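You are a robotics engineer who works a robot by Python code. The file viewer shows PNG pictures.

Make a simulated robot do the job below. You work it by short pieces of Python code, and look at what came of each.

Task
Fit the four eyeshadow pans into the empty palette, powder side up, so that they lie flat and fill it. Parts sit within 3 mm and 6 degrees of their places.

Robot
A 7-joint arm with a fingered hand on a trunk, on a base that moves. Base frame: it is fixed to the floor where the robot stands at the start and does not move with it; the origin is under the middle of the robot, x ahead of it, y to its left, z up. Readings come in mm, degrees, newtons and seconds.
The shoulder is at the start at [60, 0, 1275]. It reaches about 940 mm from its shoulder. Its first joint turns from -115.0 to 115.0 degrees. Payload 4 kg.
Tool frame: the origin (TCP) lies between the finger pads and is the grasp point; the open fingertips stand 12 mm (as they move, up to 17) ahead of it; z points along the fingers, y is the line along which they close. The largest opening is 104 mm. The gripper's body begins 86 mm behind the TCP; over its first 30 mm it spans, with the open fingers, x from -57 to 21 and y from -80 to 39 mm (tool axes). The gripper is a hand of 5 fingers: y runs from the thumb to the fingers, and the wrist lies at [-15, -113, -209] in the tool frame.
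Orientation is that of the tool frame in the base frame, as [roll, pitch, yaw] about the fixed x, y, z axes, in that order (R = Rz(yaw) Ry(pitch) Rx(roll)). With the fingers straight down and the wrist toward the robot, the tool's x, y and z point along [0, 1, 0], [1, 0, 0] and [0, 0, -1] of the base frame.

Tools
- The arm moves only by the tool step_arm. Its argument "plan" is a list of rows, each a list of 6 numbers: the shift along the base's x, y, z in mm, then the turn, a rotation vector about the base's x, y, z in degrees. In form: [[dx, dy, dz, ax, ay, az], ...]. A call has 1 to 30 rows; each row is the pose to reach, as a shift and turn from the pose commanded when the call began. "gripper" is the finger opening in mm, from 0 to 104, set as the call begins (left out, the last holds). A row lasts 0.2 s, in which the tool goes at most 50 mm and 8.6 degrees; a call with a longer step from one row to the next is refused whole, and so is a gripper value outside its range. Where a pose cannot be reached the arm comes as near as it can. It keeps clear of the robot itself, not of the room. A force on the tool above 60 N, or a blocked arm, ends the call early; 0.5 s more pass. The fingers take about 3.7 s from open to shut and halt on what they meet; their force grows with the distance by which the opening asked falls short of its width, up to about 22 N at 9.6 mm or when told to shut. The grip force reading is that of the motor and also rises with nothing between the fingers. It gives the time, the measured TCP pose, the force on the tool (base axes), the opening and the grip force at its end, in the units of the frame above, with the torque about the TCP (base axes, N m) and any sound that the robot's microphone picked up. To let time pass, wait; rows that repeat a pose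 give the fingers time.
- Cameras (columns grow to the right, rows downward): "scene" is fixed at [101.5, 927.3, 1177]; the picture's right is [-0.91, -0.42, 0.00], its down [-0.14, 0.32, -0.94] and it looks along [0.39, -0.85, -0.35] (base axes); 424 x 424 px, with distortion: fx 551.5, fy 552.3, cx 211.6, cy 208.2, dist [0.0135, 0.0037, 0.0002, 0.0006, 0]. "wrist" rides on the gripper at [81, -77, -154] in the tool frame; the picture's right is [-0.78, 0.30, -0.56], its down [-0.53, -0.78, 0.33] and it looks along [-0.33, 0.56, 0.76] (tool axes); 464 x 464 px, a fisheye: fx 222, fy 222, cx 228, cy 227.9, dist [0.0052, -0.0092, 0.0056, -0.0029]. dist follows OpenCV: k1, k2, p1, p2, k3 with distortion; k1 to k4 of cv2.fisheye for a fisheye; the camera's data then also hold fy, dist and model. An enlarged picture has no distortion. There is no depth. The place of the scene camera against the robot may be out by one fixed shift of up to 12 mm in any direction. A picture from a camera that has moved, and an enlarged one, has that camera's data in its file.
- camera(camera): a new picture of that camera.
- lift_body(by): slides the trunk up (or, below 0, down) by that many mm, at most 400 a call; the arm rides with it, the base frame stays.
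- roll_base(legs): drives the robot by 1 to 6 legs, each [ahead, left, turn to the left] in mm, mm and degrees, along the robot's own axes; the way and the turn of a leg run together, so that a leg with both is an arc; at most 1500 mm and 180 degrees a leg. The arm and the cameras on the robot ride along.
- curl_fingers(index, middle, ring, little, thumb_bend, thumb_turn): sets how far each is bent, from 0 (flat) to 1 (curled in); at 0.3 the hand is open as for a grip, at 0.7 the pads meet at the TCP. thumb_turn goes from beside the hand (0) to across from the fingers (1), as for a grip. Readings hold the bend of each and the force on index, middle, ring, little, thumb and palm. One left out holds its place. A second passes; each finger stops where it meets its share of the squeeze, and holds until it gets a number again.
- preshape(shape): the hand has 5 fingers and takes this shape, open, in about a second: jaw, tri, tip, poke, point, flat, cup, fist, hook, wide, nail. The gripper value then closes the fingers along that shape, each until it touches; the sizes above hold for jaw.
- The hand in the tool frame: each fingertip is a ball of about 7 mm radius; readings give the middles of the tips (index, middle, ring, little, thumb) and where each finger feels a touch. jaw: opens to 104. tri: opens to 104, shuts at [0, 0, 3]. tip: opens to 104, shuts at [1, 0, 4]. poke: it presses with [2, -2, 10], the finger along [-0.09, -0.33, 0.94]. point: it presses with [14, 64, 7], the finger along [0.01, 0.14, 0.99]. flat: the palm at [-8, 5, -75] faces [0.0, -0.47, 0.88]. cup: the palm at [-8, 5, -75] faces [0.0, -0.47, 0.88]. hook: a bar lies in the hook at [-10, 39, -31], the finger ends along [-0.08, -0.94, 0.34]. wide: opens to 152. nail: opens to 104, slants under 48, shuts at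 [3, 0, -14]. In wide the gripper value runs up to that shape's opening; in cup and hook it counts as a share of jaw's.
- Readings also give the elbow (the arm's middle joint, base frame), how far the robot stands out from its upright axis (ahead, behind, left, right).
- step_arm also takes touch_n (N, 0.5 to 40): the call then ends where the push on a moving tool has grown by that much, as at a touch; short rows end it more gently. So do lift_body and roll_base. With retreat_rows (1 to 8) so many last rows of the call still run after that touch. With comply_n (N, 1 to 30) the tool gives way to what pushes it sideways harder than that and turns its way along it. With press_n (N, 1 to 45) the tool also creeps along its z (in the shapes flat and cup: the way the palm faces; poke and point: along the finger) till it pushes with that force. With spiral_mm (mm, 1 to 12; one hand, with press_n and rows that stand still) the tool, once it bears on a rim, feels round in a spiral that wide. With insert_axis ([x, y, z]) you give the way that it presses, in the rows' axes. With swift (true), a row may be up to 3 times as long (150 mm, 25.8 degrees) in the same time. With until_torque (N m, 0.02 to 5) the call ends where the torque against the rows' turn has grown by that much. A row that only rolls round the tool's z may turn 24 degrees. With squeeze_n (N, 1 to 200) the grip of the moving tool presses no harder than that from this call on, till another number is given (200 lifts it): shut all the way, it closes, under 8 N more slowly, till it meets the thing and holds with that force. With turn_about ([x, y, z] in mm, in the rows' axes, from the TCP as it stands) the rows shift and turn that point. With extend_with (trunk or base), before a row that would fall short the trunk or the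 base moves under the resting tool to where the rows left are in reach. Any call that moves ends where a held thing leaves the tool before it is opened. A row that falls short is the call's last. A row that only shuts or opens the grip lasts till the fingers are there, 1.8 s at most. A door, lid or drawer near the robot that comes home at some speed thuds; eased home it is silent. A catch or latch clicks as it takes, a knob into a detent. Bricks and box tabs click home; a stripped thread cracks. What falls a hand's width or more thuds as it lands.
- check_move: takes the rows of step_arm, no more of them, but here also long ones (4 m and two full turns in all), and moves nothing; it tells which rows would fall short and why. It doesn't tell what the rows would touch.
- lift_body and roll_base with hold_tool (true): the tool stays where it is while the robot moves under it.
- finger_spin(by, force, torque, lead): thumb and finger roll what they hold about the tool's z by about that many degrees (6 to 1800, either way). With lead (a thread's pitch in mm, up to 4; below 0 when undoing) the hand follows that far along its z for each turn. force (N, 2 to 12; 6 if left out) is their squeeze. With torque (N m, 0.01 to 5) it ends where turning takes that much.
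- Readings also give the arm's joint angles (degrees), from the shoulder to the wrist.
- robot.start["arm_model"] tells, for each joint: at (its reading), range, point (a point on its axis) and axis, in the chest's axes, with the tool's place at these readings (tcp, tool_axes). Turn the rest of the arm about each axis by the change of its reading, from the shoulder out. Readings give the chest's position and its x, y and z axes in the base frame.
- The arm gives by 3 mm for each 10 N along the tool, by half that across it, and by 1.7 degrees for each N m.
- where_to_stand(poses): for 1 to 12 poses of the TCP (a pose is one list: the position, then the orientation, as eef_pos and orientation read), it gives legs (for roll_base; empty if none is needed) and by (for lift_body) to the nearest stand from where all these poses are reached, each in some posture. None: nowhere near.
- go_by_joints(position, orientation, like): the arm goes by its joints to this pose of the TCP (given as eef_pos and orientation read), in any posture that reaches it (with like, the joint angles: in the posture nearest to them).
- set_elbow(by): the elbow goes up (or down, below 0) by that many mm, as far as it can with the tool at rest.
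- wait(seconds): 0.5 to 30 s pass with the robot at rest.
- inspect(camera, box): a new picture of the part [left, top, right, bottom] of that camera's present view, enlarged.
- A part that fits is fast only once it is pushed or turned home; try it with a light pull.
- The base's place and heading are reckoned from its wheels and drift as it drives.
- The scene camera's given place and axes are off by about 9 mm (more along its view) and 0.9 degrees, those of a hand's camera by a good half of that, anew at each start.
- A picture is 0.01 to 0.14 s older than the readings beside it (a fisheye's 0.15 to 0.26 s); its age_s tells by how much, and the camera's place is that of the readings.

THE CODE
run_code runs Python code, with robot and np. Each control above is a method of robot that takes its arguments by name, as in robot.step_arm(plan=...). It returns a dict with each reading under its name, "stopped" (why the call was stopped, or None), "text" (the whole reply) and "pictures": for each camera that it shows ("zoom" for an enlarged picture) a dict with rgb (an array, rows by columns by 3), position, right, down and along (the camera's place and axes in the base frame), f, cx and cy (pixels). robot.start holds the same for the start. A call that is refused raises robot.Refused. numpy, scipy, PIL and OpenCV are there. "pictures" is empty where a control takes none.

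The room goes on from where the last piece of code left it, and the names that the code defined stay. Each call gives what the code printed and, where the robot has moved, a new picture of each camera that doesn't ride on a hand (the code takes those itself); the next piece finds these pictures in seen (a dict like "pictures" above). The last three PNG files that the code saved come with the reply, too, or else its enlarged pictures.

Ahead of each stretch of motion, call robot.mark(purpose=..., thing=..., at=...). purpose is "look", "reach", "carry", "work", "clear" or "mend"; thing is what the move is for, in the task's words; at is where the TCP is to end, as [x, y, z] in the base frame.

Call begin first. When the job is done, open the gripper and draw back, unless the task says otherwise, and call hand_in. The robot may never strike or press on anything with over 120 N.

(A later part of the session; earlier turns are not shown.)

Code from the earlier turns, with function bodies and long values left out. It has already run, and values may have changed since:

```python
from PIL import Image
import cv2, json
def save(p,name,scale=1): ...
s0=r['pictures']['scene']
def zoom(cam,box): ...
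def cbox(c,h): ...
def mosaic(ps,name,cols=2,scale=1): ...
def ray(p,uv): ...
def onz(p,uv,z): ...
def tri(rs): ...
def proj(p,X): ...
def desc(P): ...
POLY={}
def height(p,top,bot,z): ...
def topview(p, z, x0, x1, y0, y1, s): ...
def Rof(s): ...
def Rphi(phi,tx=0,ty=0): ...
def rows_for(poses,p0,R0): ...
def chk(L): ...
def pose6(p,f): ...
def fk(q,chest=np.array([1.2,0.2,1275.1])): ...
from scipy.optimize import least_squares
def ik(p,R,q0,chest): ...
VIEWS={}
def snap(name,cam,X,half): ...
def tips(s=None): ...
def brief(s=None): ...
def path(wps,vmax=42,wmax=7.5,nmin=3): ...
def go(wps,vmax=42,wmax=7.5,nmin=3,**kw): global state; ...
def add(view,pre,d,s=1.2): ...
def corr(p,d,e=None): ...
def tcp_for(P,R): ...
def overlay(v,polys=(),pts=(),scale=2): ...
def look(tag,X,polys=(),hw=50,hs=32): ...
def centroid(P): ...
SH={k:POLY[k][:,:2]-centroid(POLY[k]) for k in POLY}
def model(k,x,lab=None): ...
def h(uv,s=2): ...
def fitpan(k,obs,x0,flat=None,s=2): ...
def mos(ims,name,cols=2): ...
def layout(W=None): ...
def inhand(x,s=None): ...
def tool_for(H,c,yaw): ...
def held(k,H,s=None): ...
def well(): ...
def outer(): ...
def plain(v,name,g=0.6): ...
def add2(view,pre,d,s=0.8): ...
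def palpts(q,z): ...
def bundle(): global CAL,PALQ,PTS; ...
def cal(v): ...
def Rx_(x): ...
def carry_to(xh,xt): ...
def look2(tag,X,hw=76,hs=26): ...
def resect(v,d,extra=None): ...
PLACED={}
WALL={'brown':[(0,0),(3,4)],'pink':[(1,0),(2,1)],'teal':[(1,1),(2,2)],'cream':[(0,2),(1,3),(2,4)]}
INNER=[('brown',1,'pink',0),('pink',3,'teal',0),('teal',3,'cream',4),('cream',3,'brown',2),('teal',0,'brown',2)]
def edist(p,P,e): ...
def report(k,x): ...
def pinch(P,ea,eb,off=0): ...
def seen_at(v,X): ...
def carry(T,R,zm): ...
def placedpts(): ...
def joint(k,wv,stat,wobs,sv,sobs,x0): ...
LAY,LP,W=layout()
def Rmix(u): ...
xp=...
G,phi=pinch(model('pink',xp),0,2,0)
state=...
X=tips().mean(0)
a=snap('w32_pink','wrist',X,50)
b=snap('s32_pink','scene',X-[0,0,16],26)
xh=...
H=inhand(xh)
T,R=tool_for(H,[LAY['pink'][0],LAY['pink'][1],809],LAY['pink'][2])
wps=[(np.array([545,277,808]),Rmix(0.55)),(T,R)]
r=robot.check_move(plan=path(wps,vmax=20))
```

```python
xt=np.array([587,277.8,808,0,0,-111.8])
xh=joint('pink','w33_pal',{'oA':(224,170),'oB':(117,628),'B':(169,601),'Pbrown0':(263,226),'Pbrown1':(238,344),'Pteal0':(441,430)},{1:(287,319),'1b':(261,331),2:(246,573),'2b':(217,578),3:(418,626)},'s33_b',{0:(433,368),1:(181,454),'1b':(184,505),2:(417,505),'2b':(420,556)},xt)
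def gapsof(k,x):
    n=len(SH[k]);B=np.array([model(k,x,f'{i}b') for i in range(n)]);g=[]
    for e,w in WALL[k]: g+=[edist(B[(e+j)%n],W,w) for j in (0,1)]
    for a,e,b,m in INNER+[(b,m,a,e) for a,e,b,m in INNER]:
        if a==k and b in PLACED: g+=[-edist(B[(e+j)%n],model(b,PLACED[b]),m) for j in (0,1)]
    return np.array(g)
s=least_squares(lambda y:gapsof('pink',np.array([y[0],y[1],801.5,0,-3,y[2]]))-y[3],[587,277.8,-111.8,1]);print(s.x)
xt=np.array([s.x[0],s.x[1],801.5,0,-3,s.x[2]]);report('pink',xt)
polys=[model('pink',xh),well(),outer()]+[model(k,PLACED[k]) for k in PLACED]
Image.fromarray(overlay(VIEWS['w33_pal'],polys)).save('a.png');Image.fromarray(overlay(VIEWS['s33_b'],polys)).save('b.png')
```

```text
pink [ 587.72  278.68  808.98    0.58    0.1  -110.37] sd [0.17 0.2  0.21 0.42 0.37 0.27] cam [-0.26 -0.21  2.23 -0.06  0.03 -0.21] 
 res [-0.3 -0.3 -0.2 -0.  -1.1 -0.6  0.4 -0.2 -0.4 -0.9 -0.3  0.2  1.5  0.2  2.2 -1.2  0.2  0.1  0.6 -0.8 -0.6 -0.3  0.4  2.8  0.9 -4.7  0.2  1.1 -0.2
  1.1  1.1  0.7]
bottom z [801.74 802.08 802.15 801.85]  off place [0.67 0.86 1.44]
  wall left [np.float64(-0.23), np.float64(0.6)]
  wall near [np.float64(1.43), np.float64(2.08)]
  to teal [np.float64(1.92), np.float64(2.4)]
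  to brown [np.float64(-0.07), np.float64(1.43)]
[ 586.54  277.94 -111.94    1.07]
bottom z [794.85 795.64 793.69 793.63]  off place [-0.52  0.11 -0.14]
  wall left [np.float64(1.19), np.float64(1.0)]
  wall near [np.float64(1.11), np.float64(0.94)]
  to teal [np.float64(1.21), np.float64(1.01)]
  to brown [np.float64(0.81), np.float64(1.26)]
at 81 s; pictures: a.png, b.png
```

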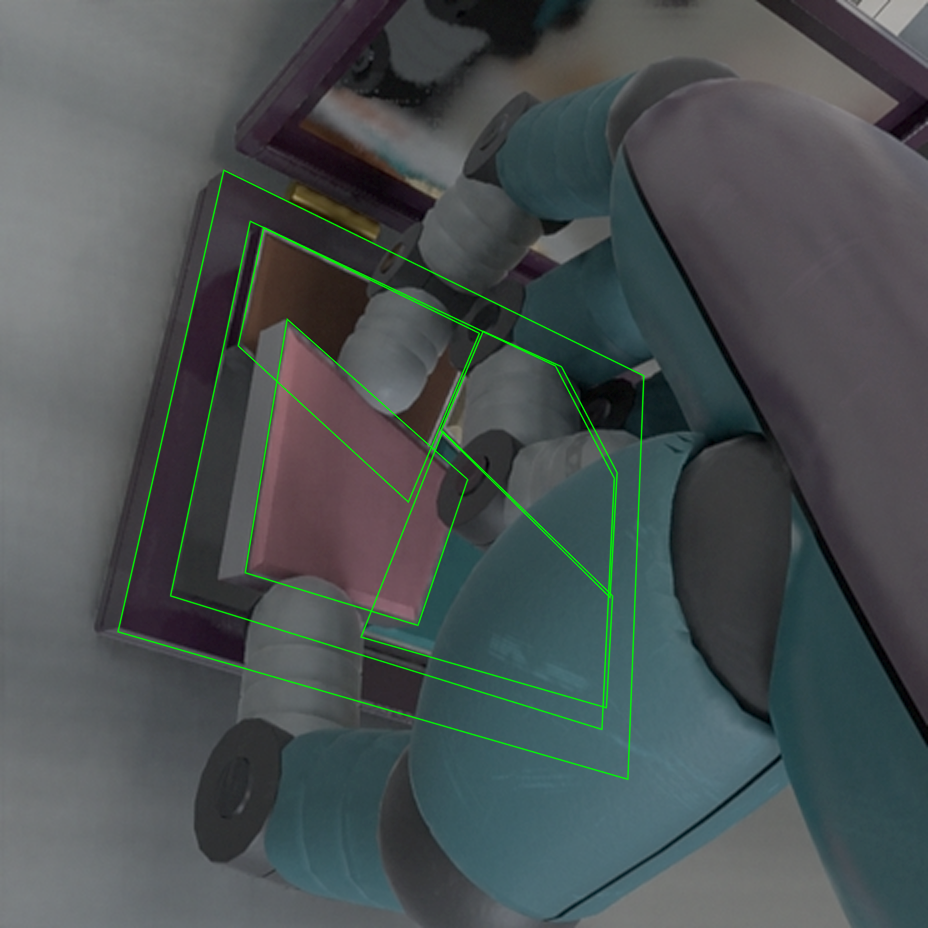

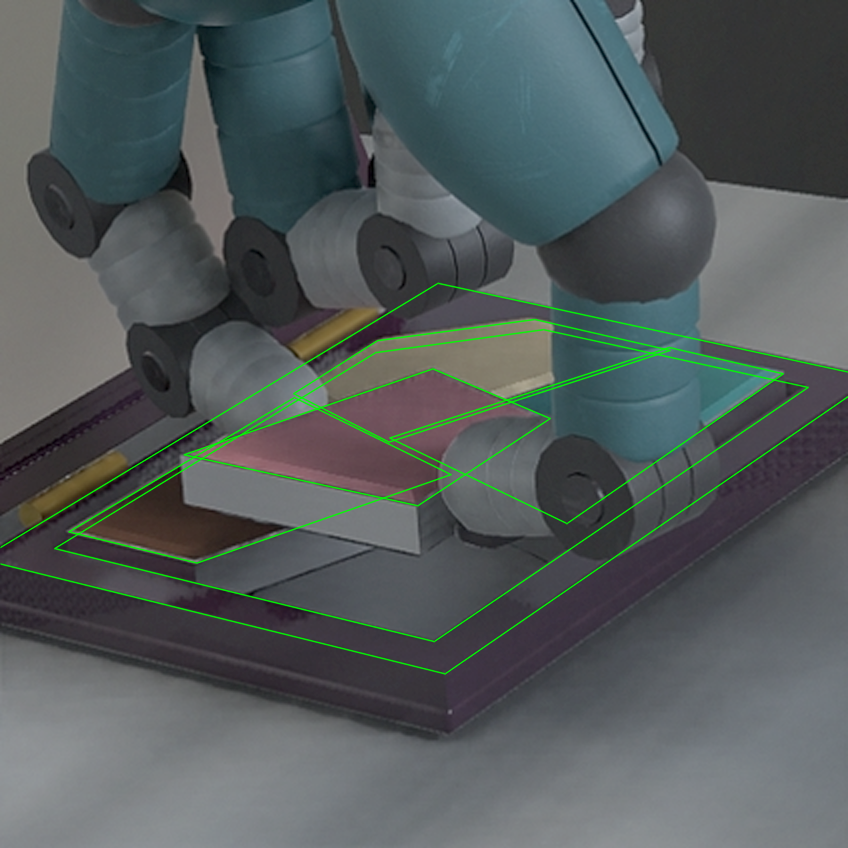

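```python
xt=np.array([586.45,277.95,801.8,0,-4,-111.9])
T,R=carry_to(xh,xt);print(T)
robot.mark(purpose='carry',thing='pink eyeshadow pan',at=T.tolist())
go([(T+[0,0.3,0],R)],vmax=3,nmin=5);print(state.get('touch'))
look2('34',[590,275,801],hw=72,hs=36)
```

```text
[586.13 277.75 786.36]
t 82.7 stop None pos [585.5, 277.2, 786.9] ori [177.0, -0.1, 75.4] F [-0.1, 0.6, -0.4] gap 27.6 grip 3.5 ff [4.0, 0.1, 0.0, 0.1, 4.0, 0.0]
  tips tool [[2.1, 20.4, -13.3], [0.6, -22.5, -14.6]] base [[605.1, 274.2, 801.3], [563.2, 283.6, 800.3]] q [-60.1, 62.1, -35.1, 88.1, -16.7, 14.4, 77.8]
[[3.6, 14.7, -13.9], None, None, None, [2.1, -16.5, -13.2]]
at 83 s; pictures: scene, a.png, b.png
```

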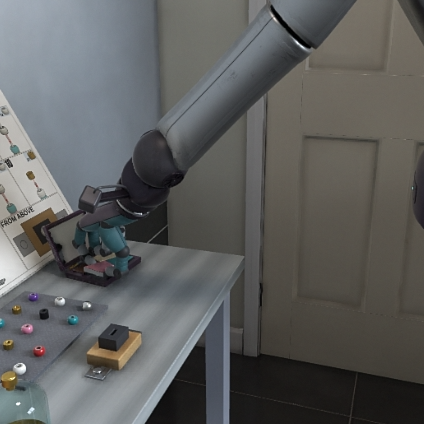

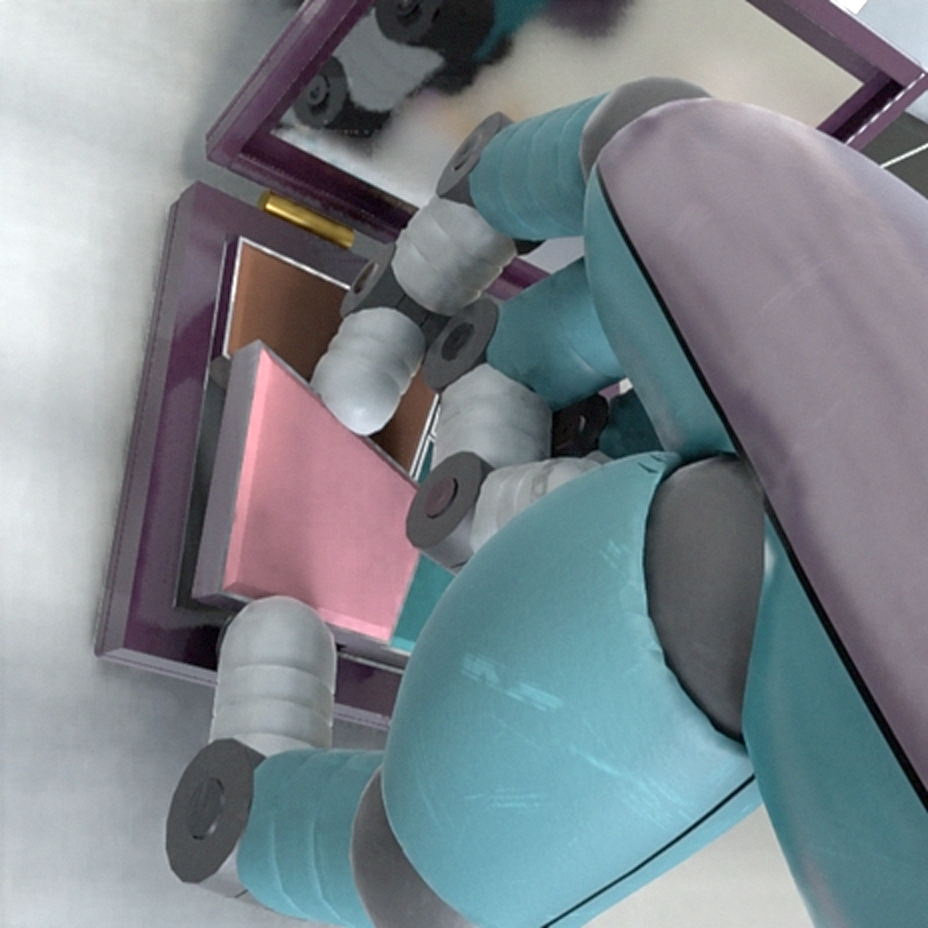

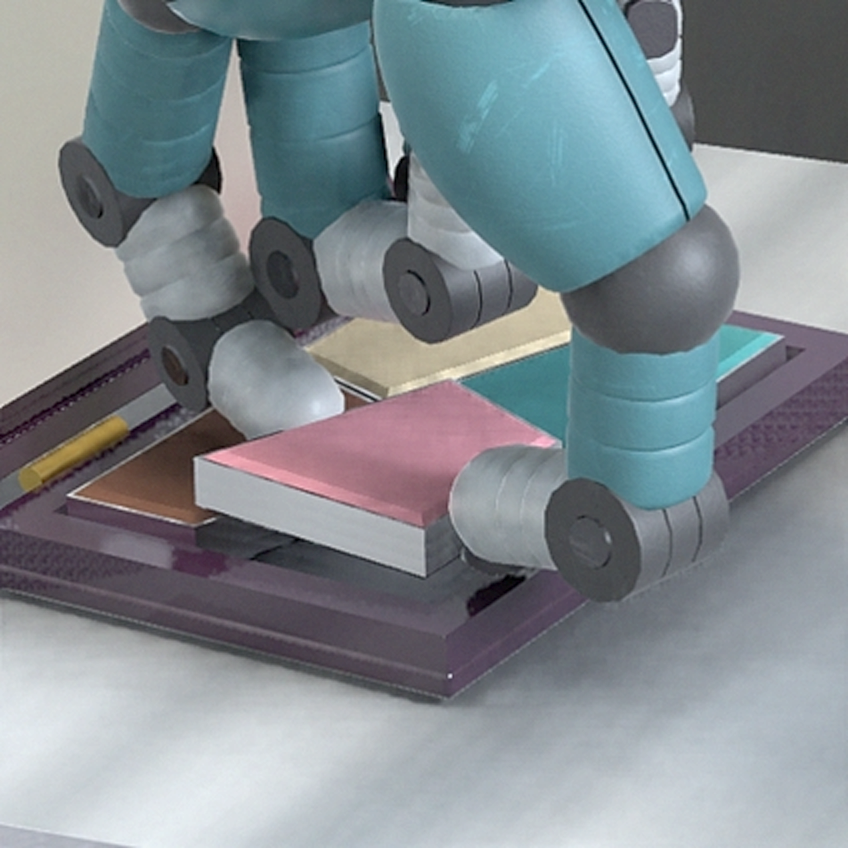

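```python
xh=joint('pink','w34_pal',{'oA':(197,181),'oB':(118,648),'Pbrown0':(239,236),'Pbrown1':(222,355)},{1:(258,339),'1b':(232,351),2:(217,594),'2b':(189,599),3:(389,647)},'s34_b',{0:(451,378),1:(195,456),'1b':(195,507),2:(425,529),'2b':(425,578)},xt)
polys=[model('pink',xh),well(),outer()]+[model(k,PLACED[k]) for k in PLACED]
v=snap('w34_z','wrist',[590,285,795],40);plain(v,'c.png')
Image.fromarray(overlay(v,polys)).save('a.png');Image.fromarray(overlay(VIEWS['s34_b'],polys)).save('b.png')
```

```text
pink [ 586.57  278.39  801.8     0.32   -3.77 -112.04] sd [0.21 0.26 0.23 0.42 0.39 0.3 ] cam [ 0.72 -0.08  1.49  0.11  0.06 -0.22] 
 res [ 0.   0.6 -0.1  0.8 -0.7 -0.8 -0.2 -0.4 -0.6 -1.1 -1.1  0.   0.8  0.3  1.5 -1.6  0.3 -0.1  0.7 -0.6 -1.  -0.6  1.9  1.5  0.6  0.3  0.6 -0.2]
bottom z [795.12 796.31 793.88 793.63]  off place [-0.48  0.56 -0.23]
  wall left [np.float64(0.73), np.float64(0.48)]
  wall near [np.float64(1.25), np.float64(1.04)]
  to teal [np.float64(1.75), np.float64(1.49)]
  to brown [np.float64(0.92), np.float64(1.32)]
at 83 s; pictures: c.png, a.png, b.png
```

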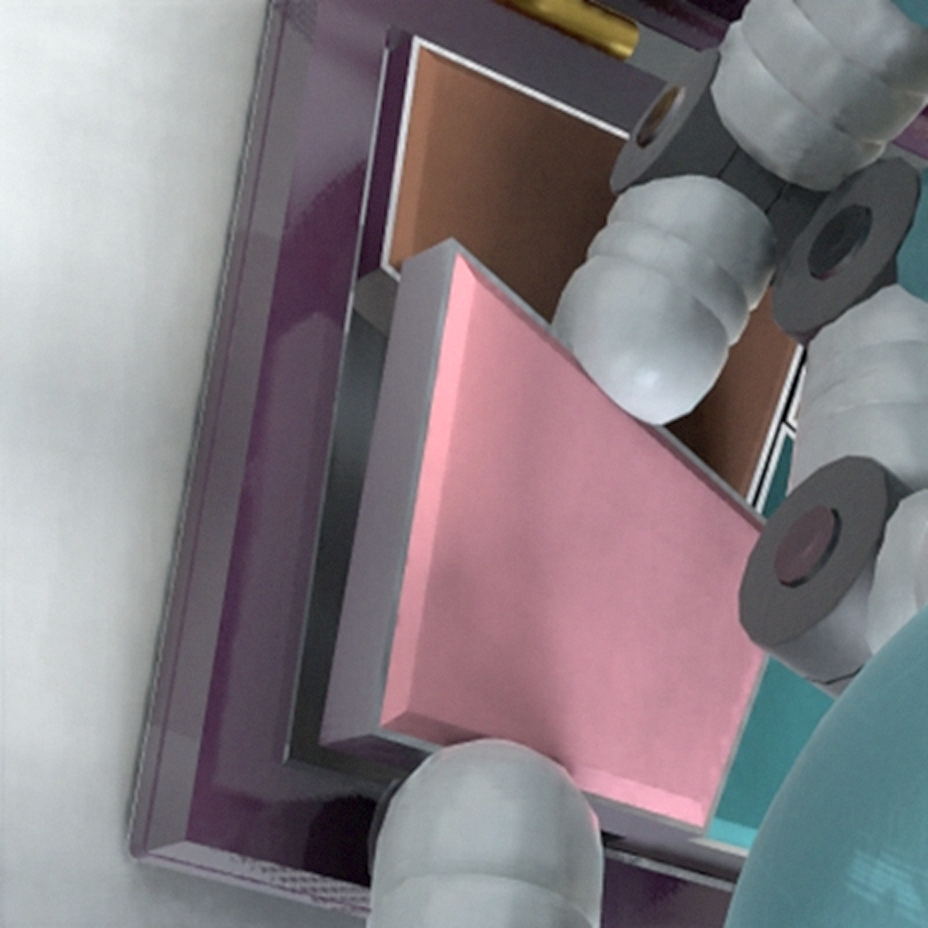

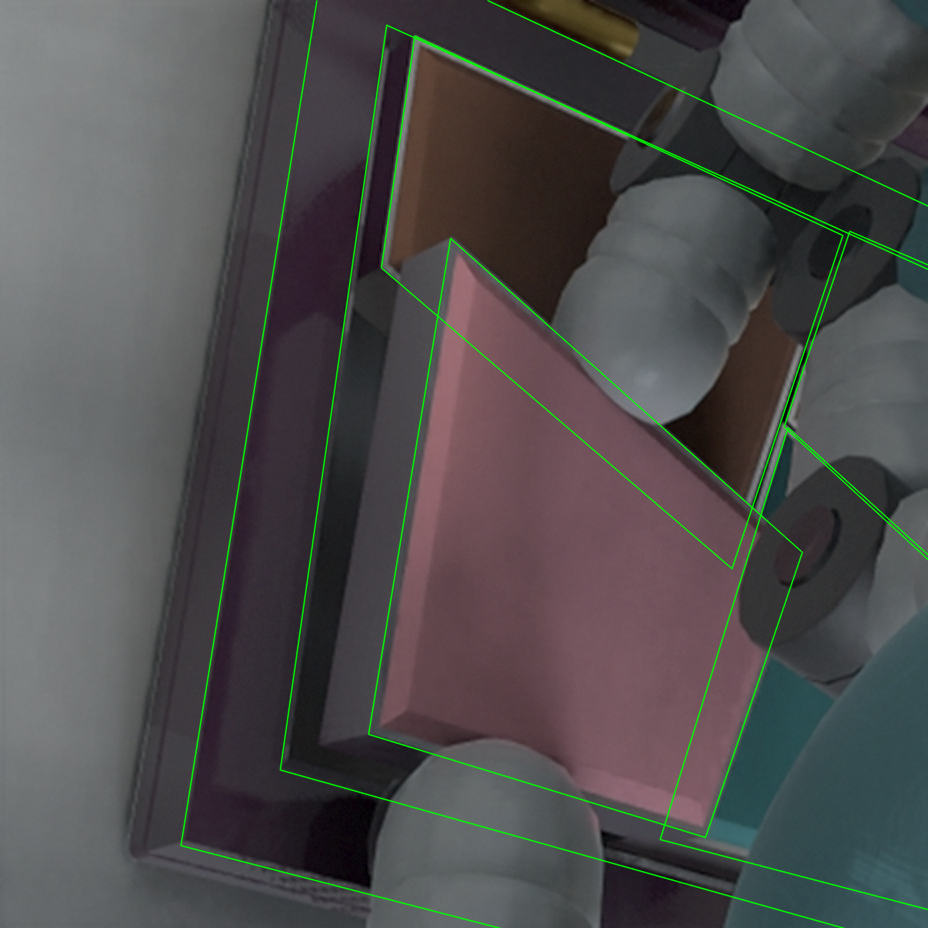

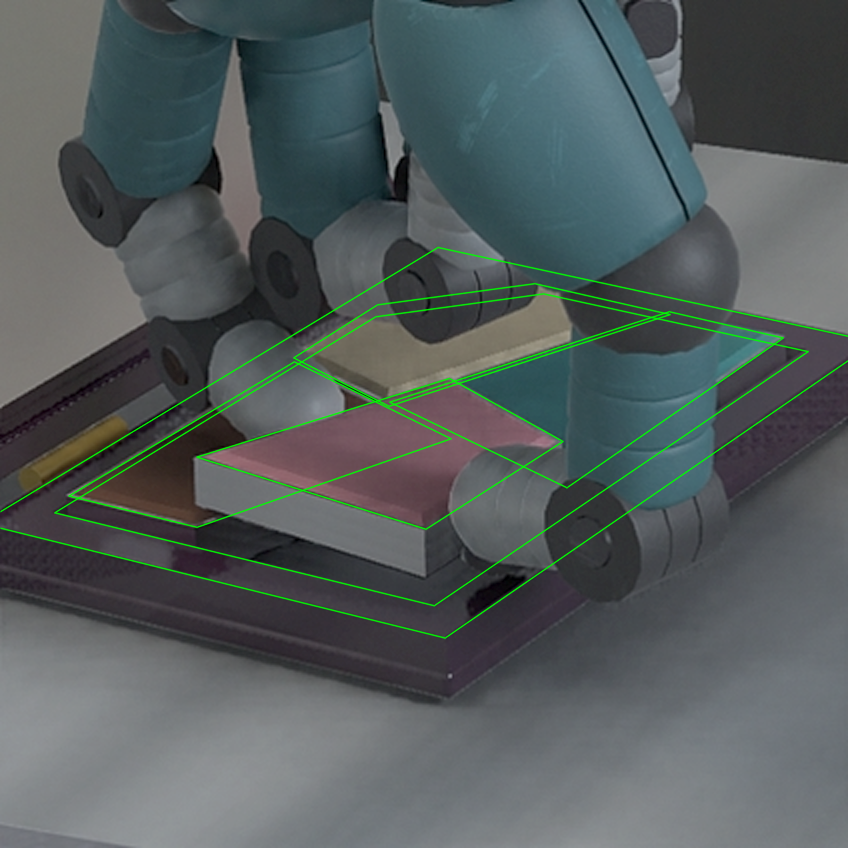

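```python
state=robot.step_arm(plan=[[0,-0.6,-0.8,0,0,0],[0,-0.6,-0.8,0,0,0]]);brief();print(state.get('touch'))
look2('35',[590,275,801],hw=72,hs=36)
```

```text
t 83.3 stop None pos [587.1, 277.5, 786.1] ori [177.0, -0.1, 75.4] F [0.5, 0.8, 0.3] gap 27.6 grip 3.8 ff [4.0, 0.0, 0.1, 0.0, 3.9, 0.0]
  tips tool [[2.1, 20.4, -13.3], [0.6, -22.5, -14.6]] base [[606.7, 274.5, 800.5], [564.8, 283.9, 799.5]] q [-60.0, 62.3, -35.2, 88.0, -16.6, 14.3, 77.9]
[[3.6, 15.5, -14.1], None, None, None, [2.9, -16.4, -13.4]]
at 83 s; pictures: scene, a.png, b.png
```

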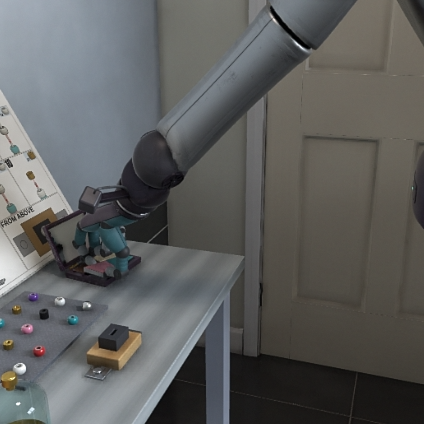

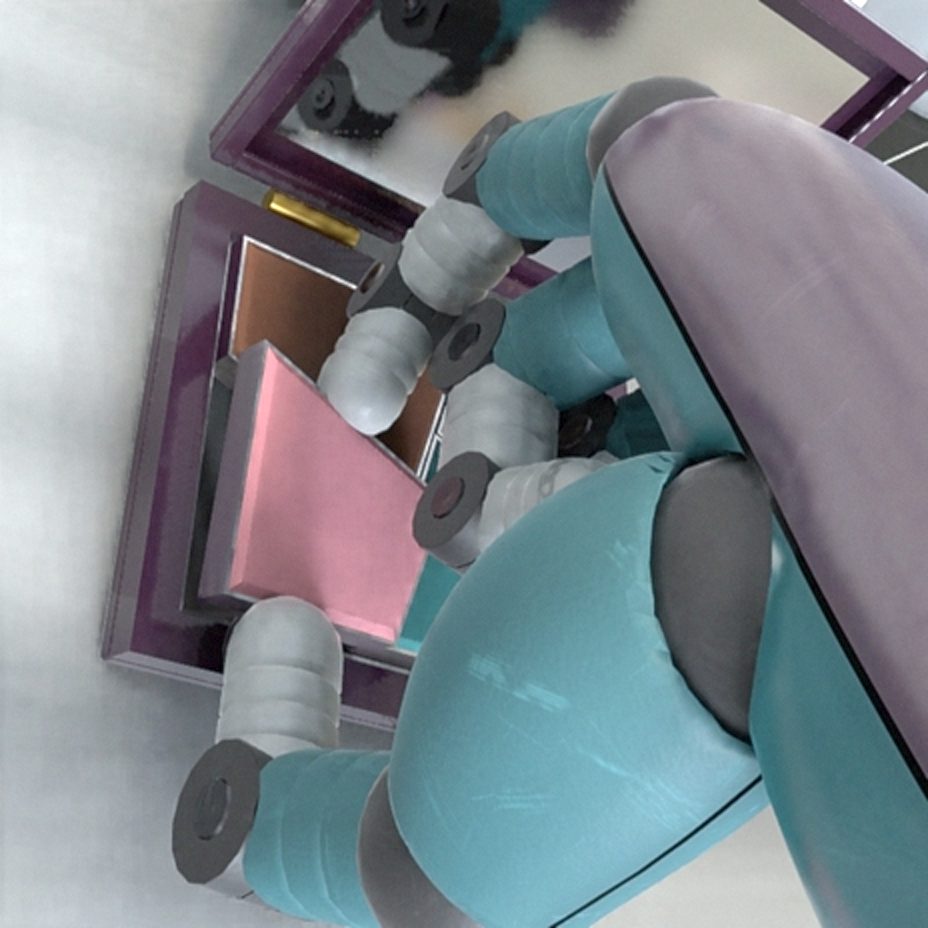

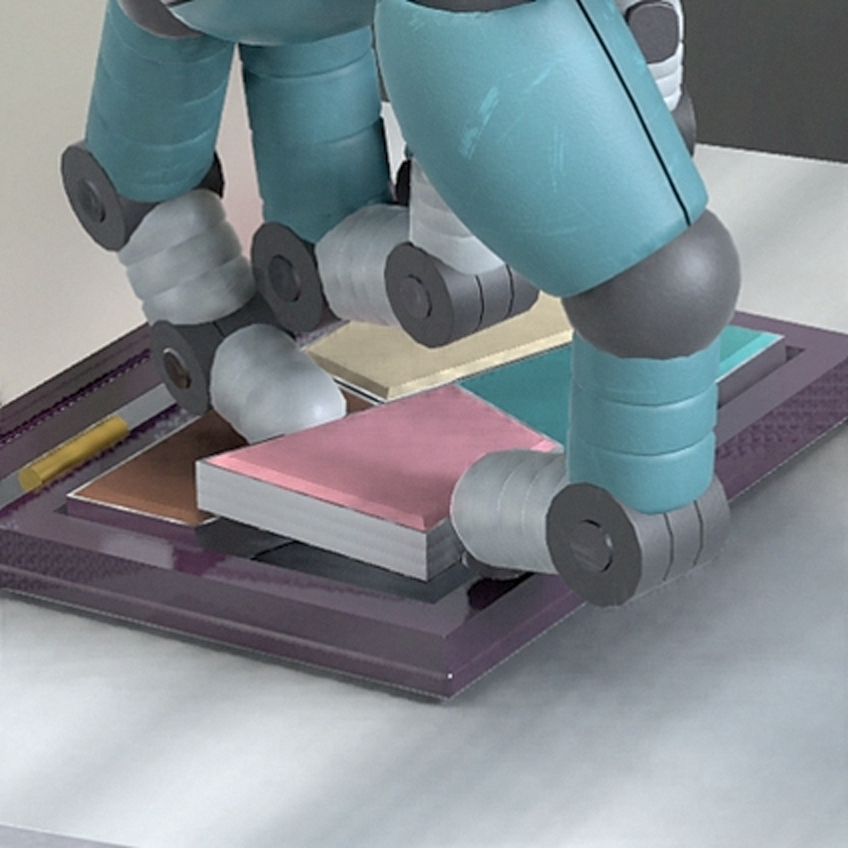

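```python
xh=joint('pink','w35_pal',{'oA':(202,179),'oB':(127,651),'Pbrown0':(244,234),'Pbrown1':(228,355)},{1:(264.5,339),'1b':(238.5,351),2:(224,594),'2b':(196,599),3:(396,647)},'s35_b',{0:(453,382),1:(197,460),'1b':(197,511),2:(427,533),'2b':(427,582)},xt)
if gapsof('pink',xh).min()>0.55:
    robot.mark(purpose='clear',thing='pink eyeshadow pan',at=list(state['eef_pos']))
    state=robot.step_arm(plan=[[0,0,0,0,0,0]],gripper=37);brief();print(state.get('touch'))
    look2('36',[590,275,798],hw=72,hs=36)
```

```text
pink [ 586.88  277.76  800.84    0.37   -3.81 -112.15] sd [0.18 0.23 0.22 0.42 0.39 0.29] cam [-0.56 -0.01  1.67  0.03 -0.04  0.09] 
 res [ 0.1  0.9  0.1  1.1 -0.6 -0.5 -0.  -0.  -0.4 -1.2 -1.3  0.2  0.6  0.3  1.3 -1.7 -0.3  0.   0.1 -0.5 -0.8 -0.3 -0.1  0.3  1.2  0.6  0.7 -0.9]
bottom z [794.15 795.39 792.93 792.65]  off place [-0.17 -0.07 -0.34]
  wall left [np.float64(1.39), np.float64(1.05)]
  wall near [np.float64(1.62), np.float64(1.35)]
  to teal [np.float64(1.28), np.float64(0.97)]
  to brown [np.float64(0.41), np.float64(0.74)]
at 83 s; pictures: none, as the robot has not moved
```

```python
state=robot.step_arm(plan=[[-0.45,0.15,0,0,0,0],[-0.45,0.15,0,0,0,0]]);brief()
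v=snap('s36_b','scene',np.array([590,275,801])-[0,0,14],36)
A=cv2.cvtColor(VIEWS['s35_b']['rgb'].astype(np.uint8),cv2.COLOR_RGB2GRAY).astype(np.float32);Bm=cv2.cvtColor(v['rgb'].astype(np.uint8),cv2.COLOR_RGB2GRAY).astype(np.float32)
mask=np.zeros_like(A,np.uint8);cv2.fillPoly(mask,[np.array([(102,232),(226,196),(285,232),(350,250),(310,295),(228,272),(212,287),(102,252)])],255)
_,M=cv2.findTransformECC(A,Bm,np.eye(2,3,dtype=np.float32),cv2.MOTION_TRANSLATION,(3,100,1e-6),mask,3)
print('shift px',M[:,2],'per mm x',proj(cal(v),xh[:3]+[-1,0,0])-proj(cal(v),xh[:3]))
if -0.2<M[0,2]<2.8:
    robot.mark(purpose='clear',thing='pink eyeshadow pan',at=list(state['eef_pos']))
    state=robot.step_arm(plan=[[0,0,0,0,0,0]],gripper=37);brief();print(state.get('touch'))
look2('37',[590,275,798],hw=72,hs=36)
```

```text
t 83.8 stop None pos [585.8, 277.1, 785.9] ori [177.0, -0.1, 75.4] F [-0.2, 0.2, -1.1] gap 27.6 grip 3.6 ff [4.0, 0.0, 0.0, 0.1, 3.9, 0.0]
  tips tool [[2.1, 20.4, -13.3], [0.6, -22.5, -14.6]] base [[605.4, 274.1, 800.3], [563.5, 283.5, 799.3]] q [-60.1, 62.3, -35.3, 88.2, -16.6, 14.2, 77.9]
shift px [1.89 1.62] per mm x [[3.15 0.66]]
t 85.3 stop None pos [585.6, 277.1, 786.0] ori [177.0, -0.1, 75.4] F [-0.2, -0.1, -0.5] gap 36.4 grip 0.1 ff [0.1, 0.1, 0.0, 0.0, 0.0, 0.0]
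  tips tool [[1.8, 25.0, -13.7], [0.8, -27.7, -14.5]] base [[609.5, 272.7, 801.0], [558.3, 285.0, 799.0]] q [-60.1, 62.2, -35.3, 88.2, -16.6, 14.2, 77.9]
None
at 85 s; pictures: scene, a.png, b.png
```

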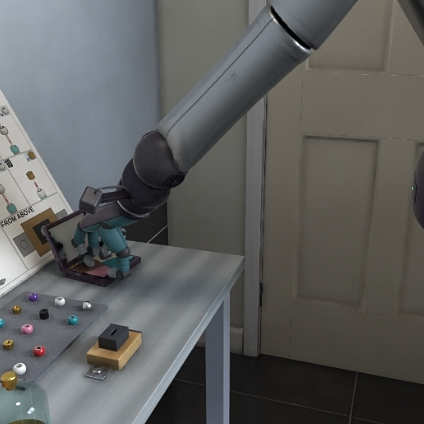

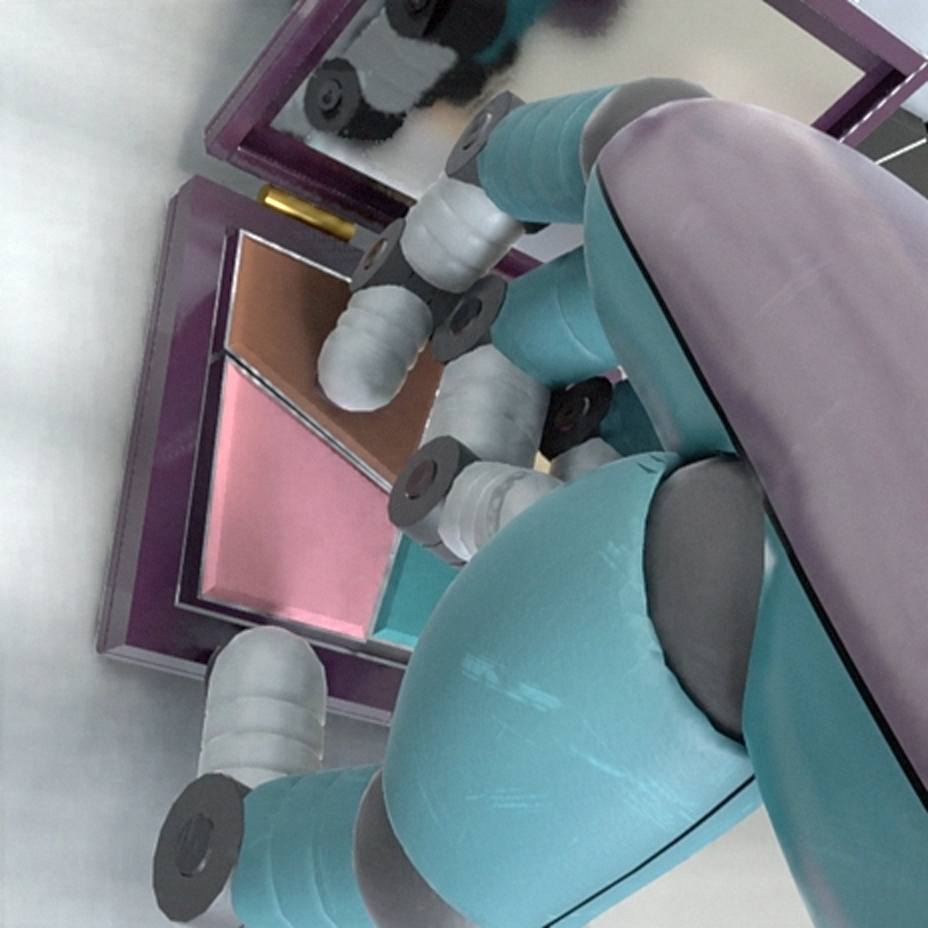

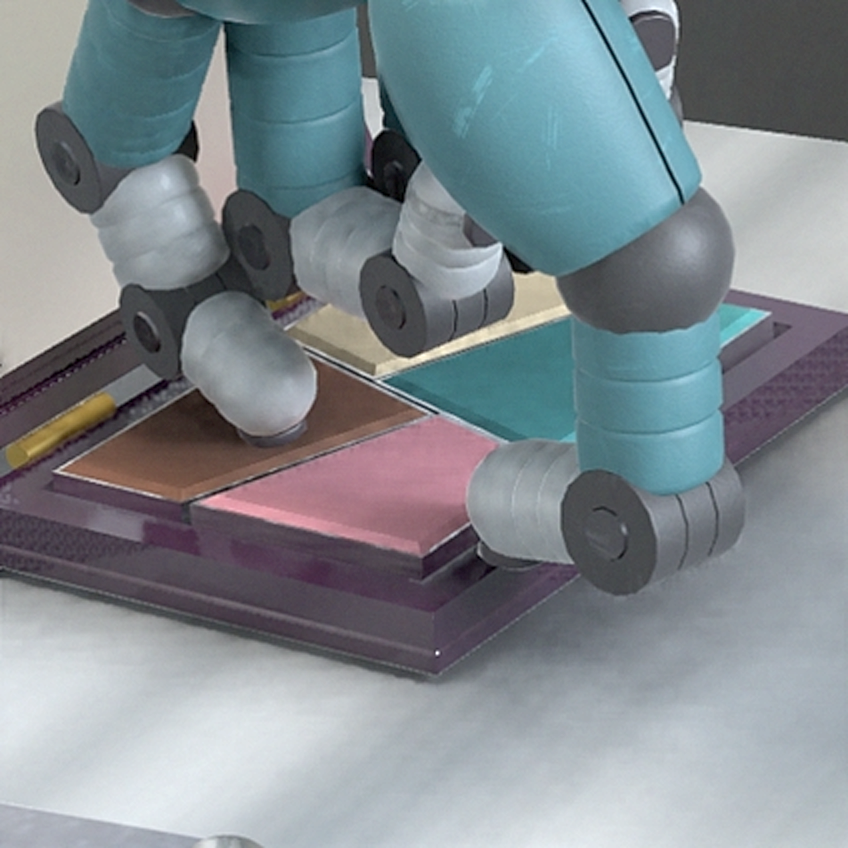

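```python
p0=np.array(state['eef_pos'])
rows=[[-1,0,12],[-5,0,32],[-15,-6,55],[-30,-22,78],[-48,-45,96],[-64,-70,108],[-77,-92,115],[-85,-107,119],[-88,-113,120]]
robot.mark(purpose='clear',thing='palette',at=(p0+rows[-1]).tolist())
state=robot.step_arm(plan=[r+[0,0,0] for r in rows],gripper=104);brief()
a=snap('w38_pal','wrist',[600,250,790],52);b=snap('s38_pal','scene',[601,250,776],43)
plain(a,'a.png');plain(b,'b.png')
```

```text
t 87.8 stop None pos [496.6, 164.2, 908.3] ori [176.9, -0.1, 75.3] F [-0.4, 0.6, -0.5] gap 93.6 grip 0.1 ff [0.1, 0.0, 0.0, 0.0, 0.0, 0.0]
  tips tool [[0.9, 57.5, 2.4], [-0.7, -59.0, 2.0]] base [[552.5, 150.5, 909.0], [439.5, 178.5, 903.1]] q [-69.5, 34.8, -48.0, 117.7, -23.2, 9.2, 70.5]
at 89 s; pictures: scene, a.png, b.png
```

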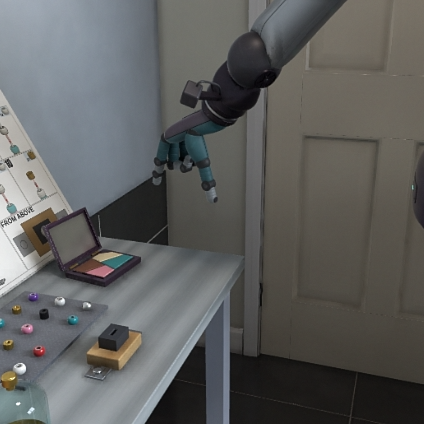

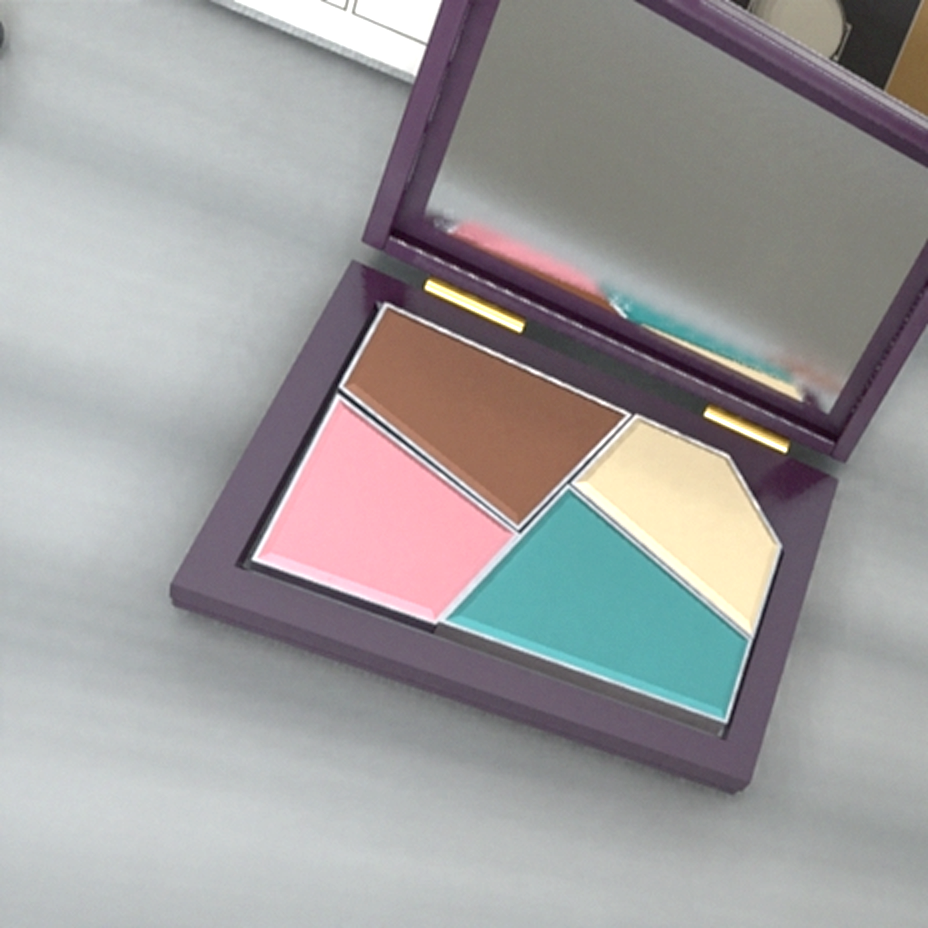

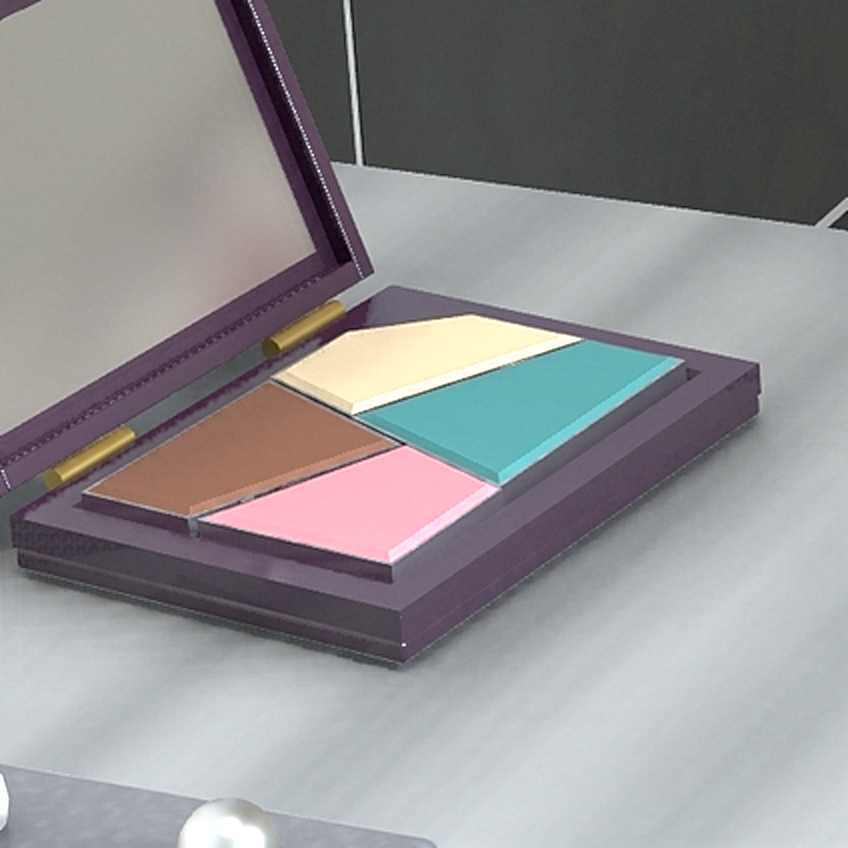

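```python
resect('w38_pal',{'oA':(354,259),'oB':(169,582),'oC':(749,779),'oD':(839,480),'B':(236,566),'C':(724,739)})
FIN={'brown':({0:(385,302),1:(338,389),2:(519,533),3:(630,414)},{0:(82,493),1:(190,519),2:(402,443),3:(270,379)}),
'pink':({0:(519,536),1:(338,395),2:(250,560),3:(438,625)},{0:(405,446),1:(198,518),2:(391,563),3:(501,489)}),
'teal':({0:(569,484),1:(444,622),2:(727,722),3:(751,639)},{1:(500,486),2:(686,360),3:(586,339)}),
'cream':({0:(752,637),1:(784,545),2:(729,455),3:(636,414),4:(571,483)},{0:(586,338),1:(471,314),4:(352,416)})}
for k,(wo,so) in FIN.items():
    x=fitpan(k,{'w38_pal':wo,'s38_pal':so},[LAY[k][0],LAY[k][1],792.4,0,0,LAY[k][2]]);print('   off',x[[0,1,5]]-LAY[k],'corner z',model(k,x)[:,2])
s1=robot.camera(camera='scene')['pictures']['scene'];mosaic([s0,s1],'m.png')
```

```text
resect [ 1.21  0.21 -0.67 -0.03  0.05 -0.04] [-0.8 -0.   1.2 -0.2  0.2  1.2 -0.3 -0.1 -0.7 -0.7  0.7  0.3]
brown pose [616.78 269.05 792.55  -0.15   0.04  42.16] res [-0.2 -0.1  0.3 -1.1 -0.4 -2.4  0.5 -0.7  0.9  0.1  1.   0.3  0.8  1.   0.5  0.3]
   off [ 0.15 -0.08 -0.33] corner z [792.48 792.49 792.6  792.6 ]
pink pose [ 587.33  277.08  792.56    0.8     0.15 -111.03] res [-0.3 -2.  -0.2 -1.3  1.4 -1.5 -0.9 -1.3  1.4  0.4  1.   0.6  0.9  0.5  1.6  0.5]
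   off [ 0.27 -0.74  0.78] corner z [792.25 792.72 792.83 792.41]
teal pose [585.31 235.66 792.47   0.36  -0.09  60.04] res [-0.2 -0.2 -1.2 -1.2  0.6 -1.3  1.3 -0.7  1.1  0.2 -0.5  0.5  2.   0.6]
   off [ 1.61 -0.3   0.73] corner z [792.6  792.62 792.29 792.31]
cream pose [612.58 227.28 792.4   -0.17   0.53 -80.11] res [ 0.8 -1.  -1.  -1.  -0.2 -0.9  0.4 -0.   0.  -0.7  0.7  0.2  1.6  0.5  0.3  0.5]
   off [ 0.96 -0.11  0.14] corner z [792.66 792.44 792.25 792.19 792.36]
at 91 s; pictures: m.png
```

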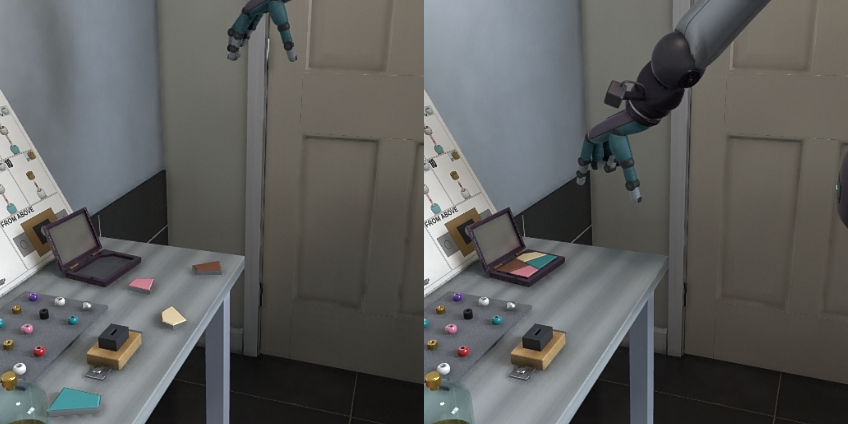

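Request:
hand_in()

```text
Handed in.
```

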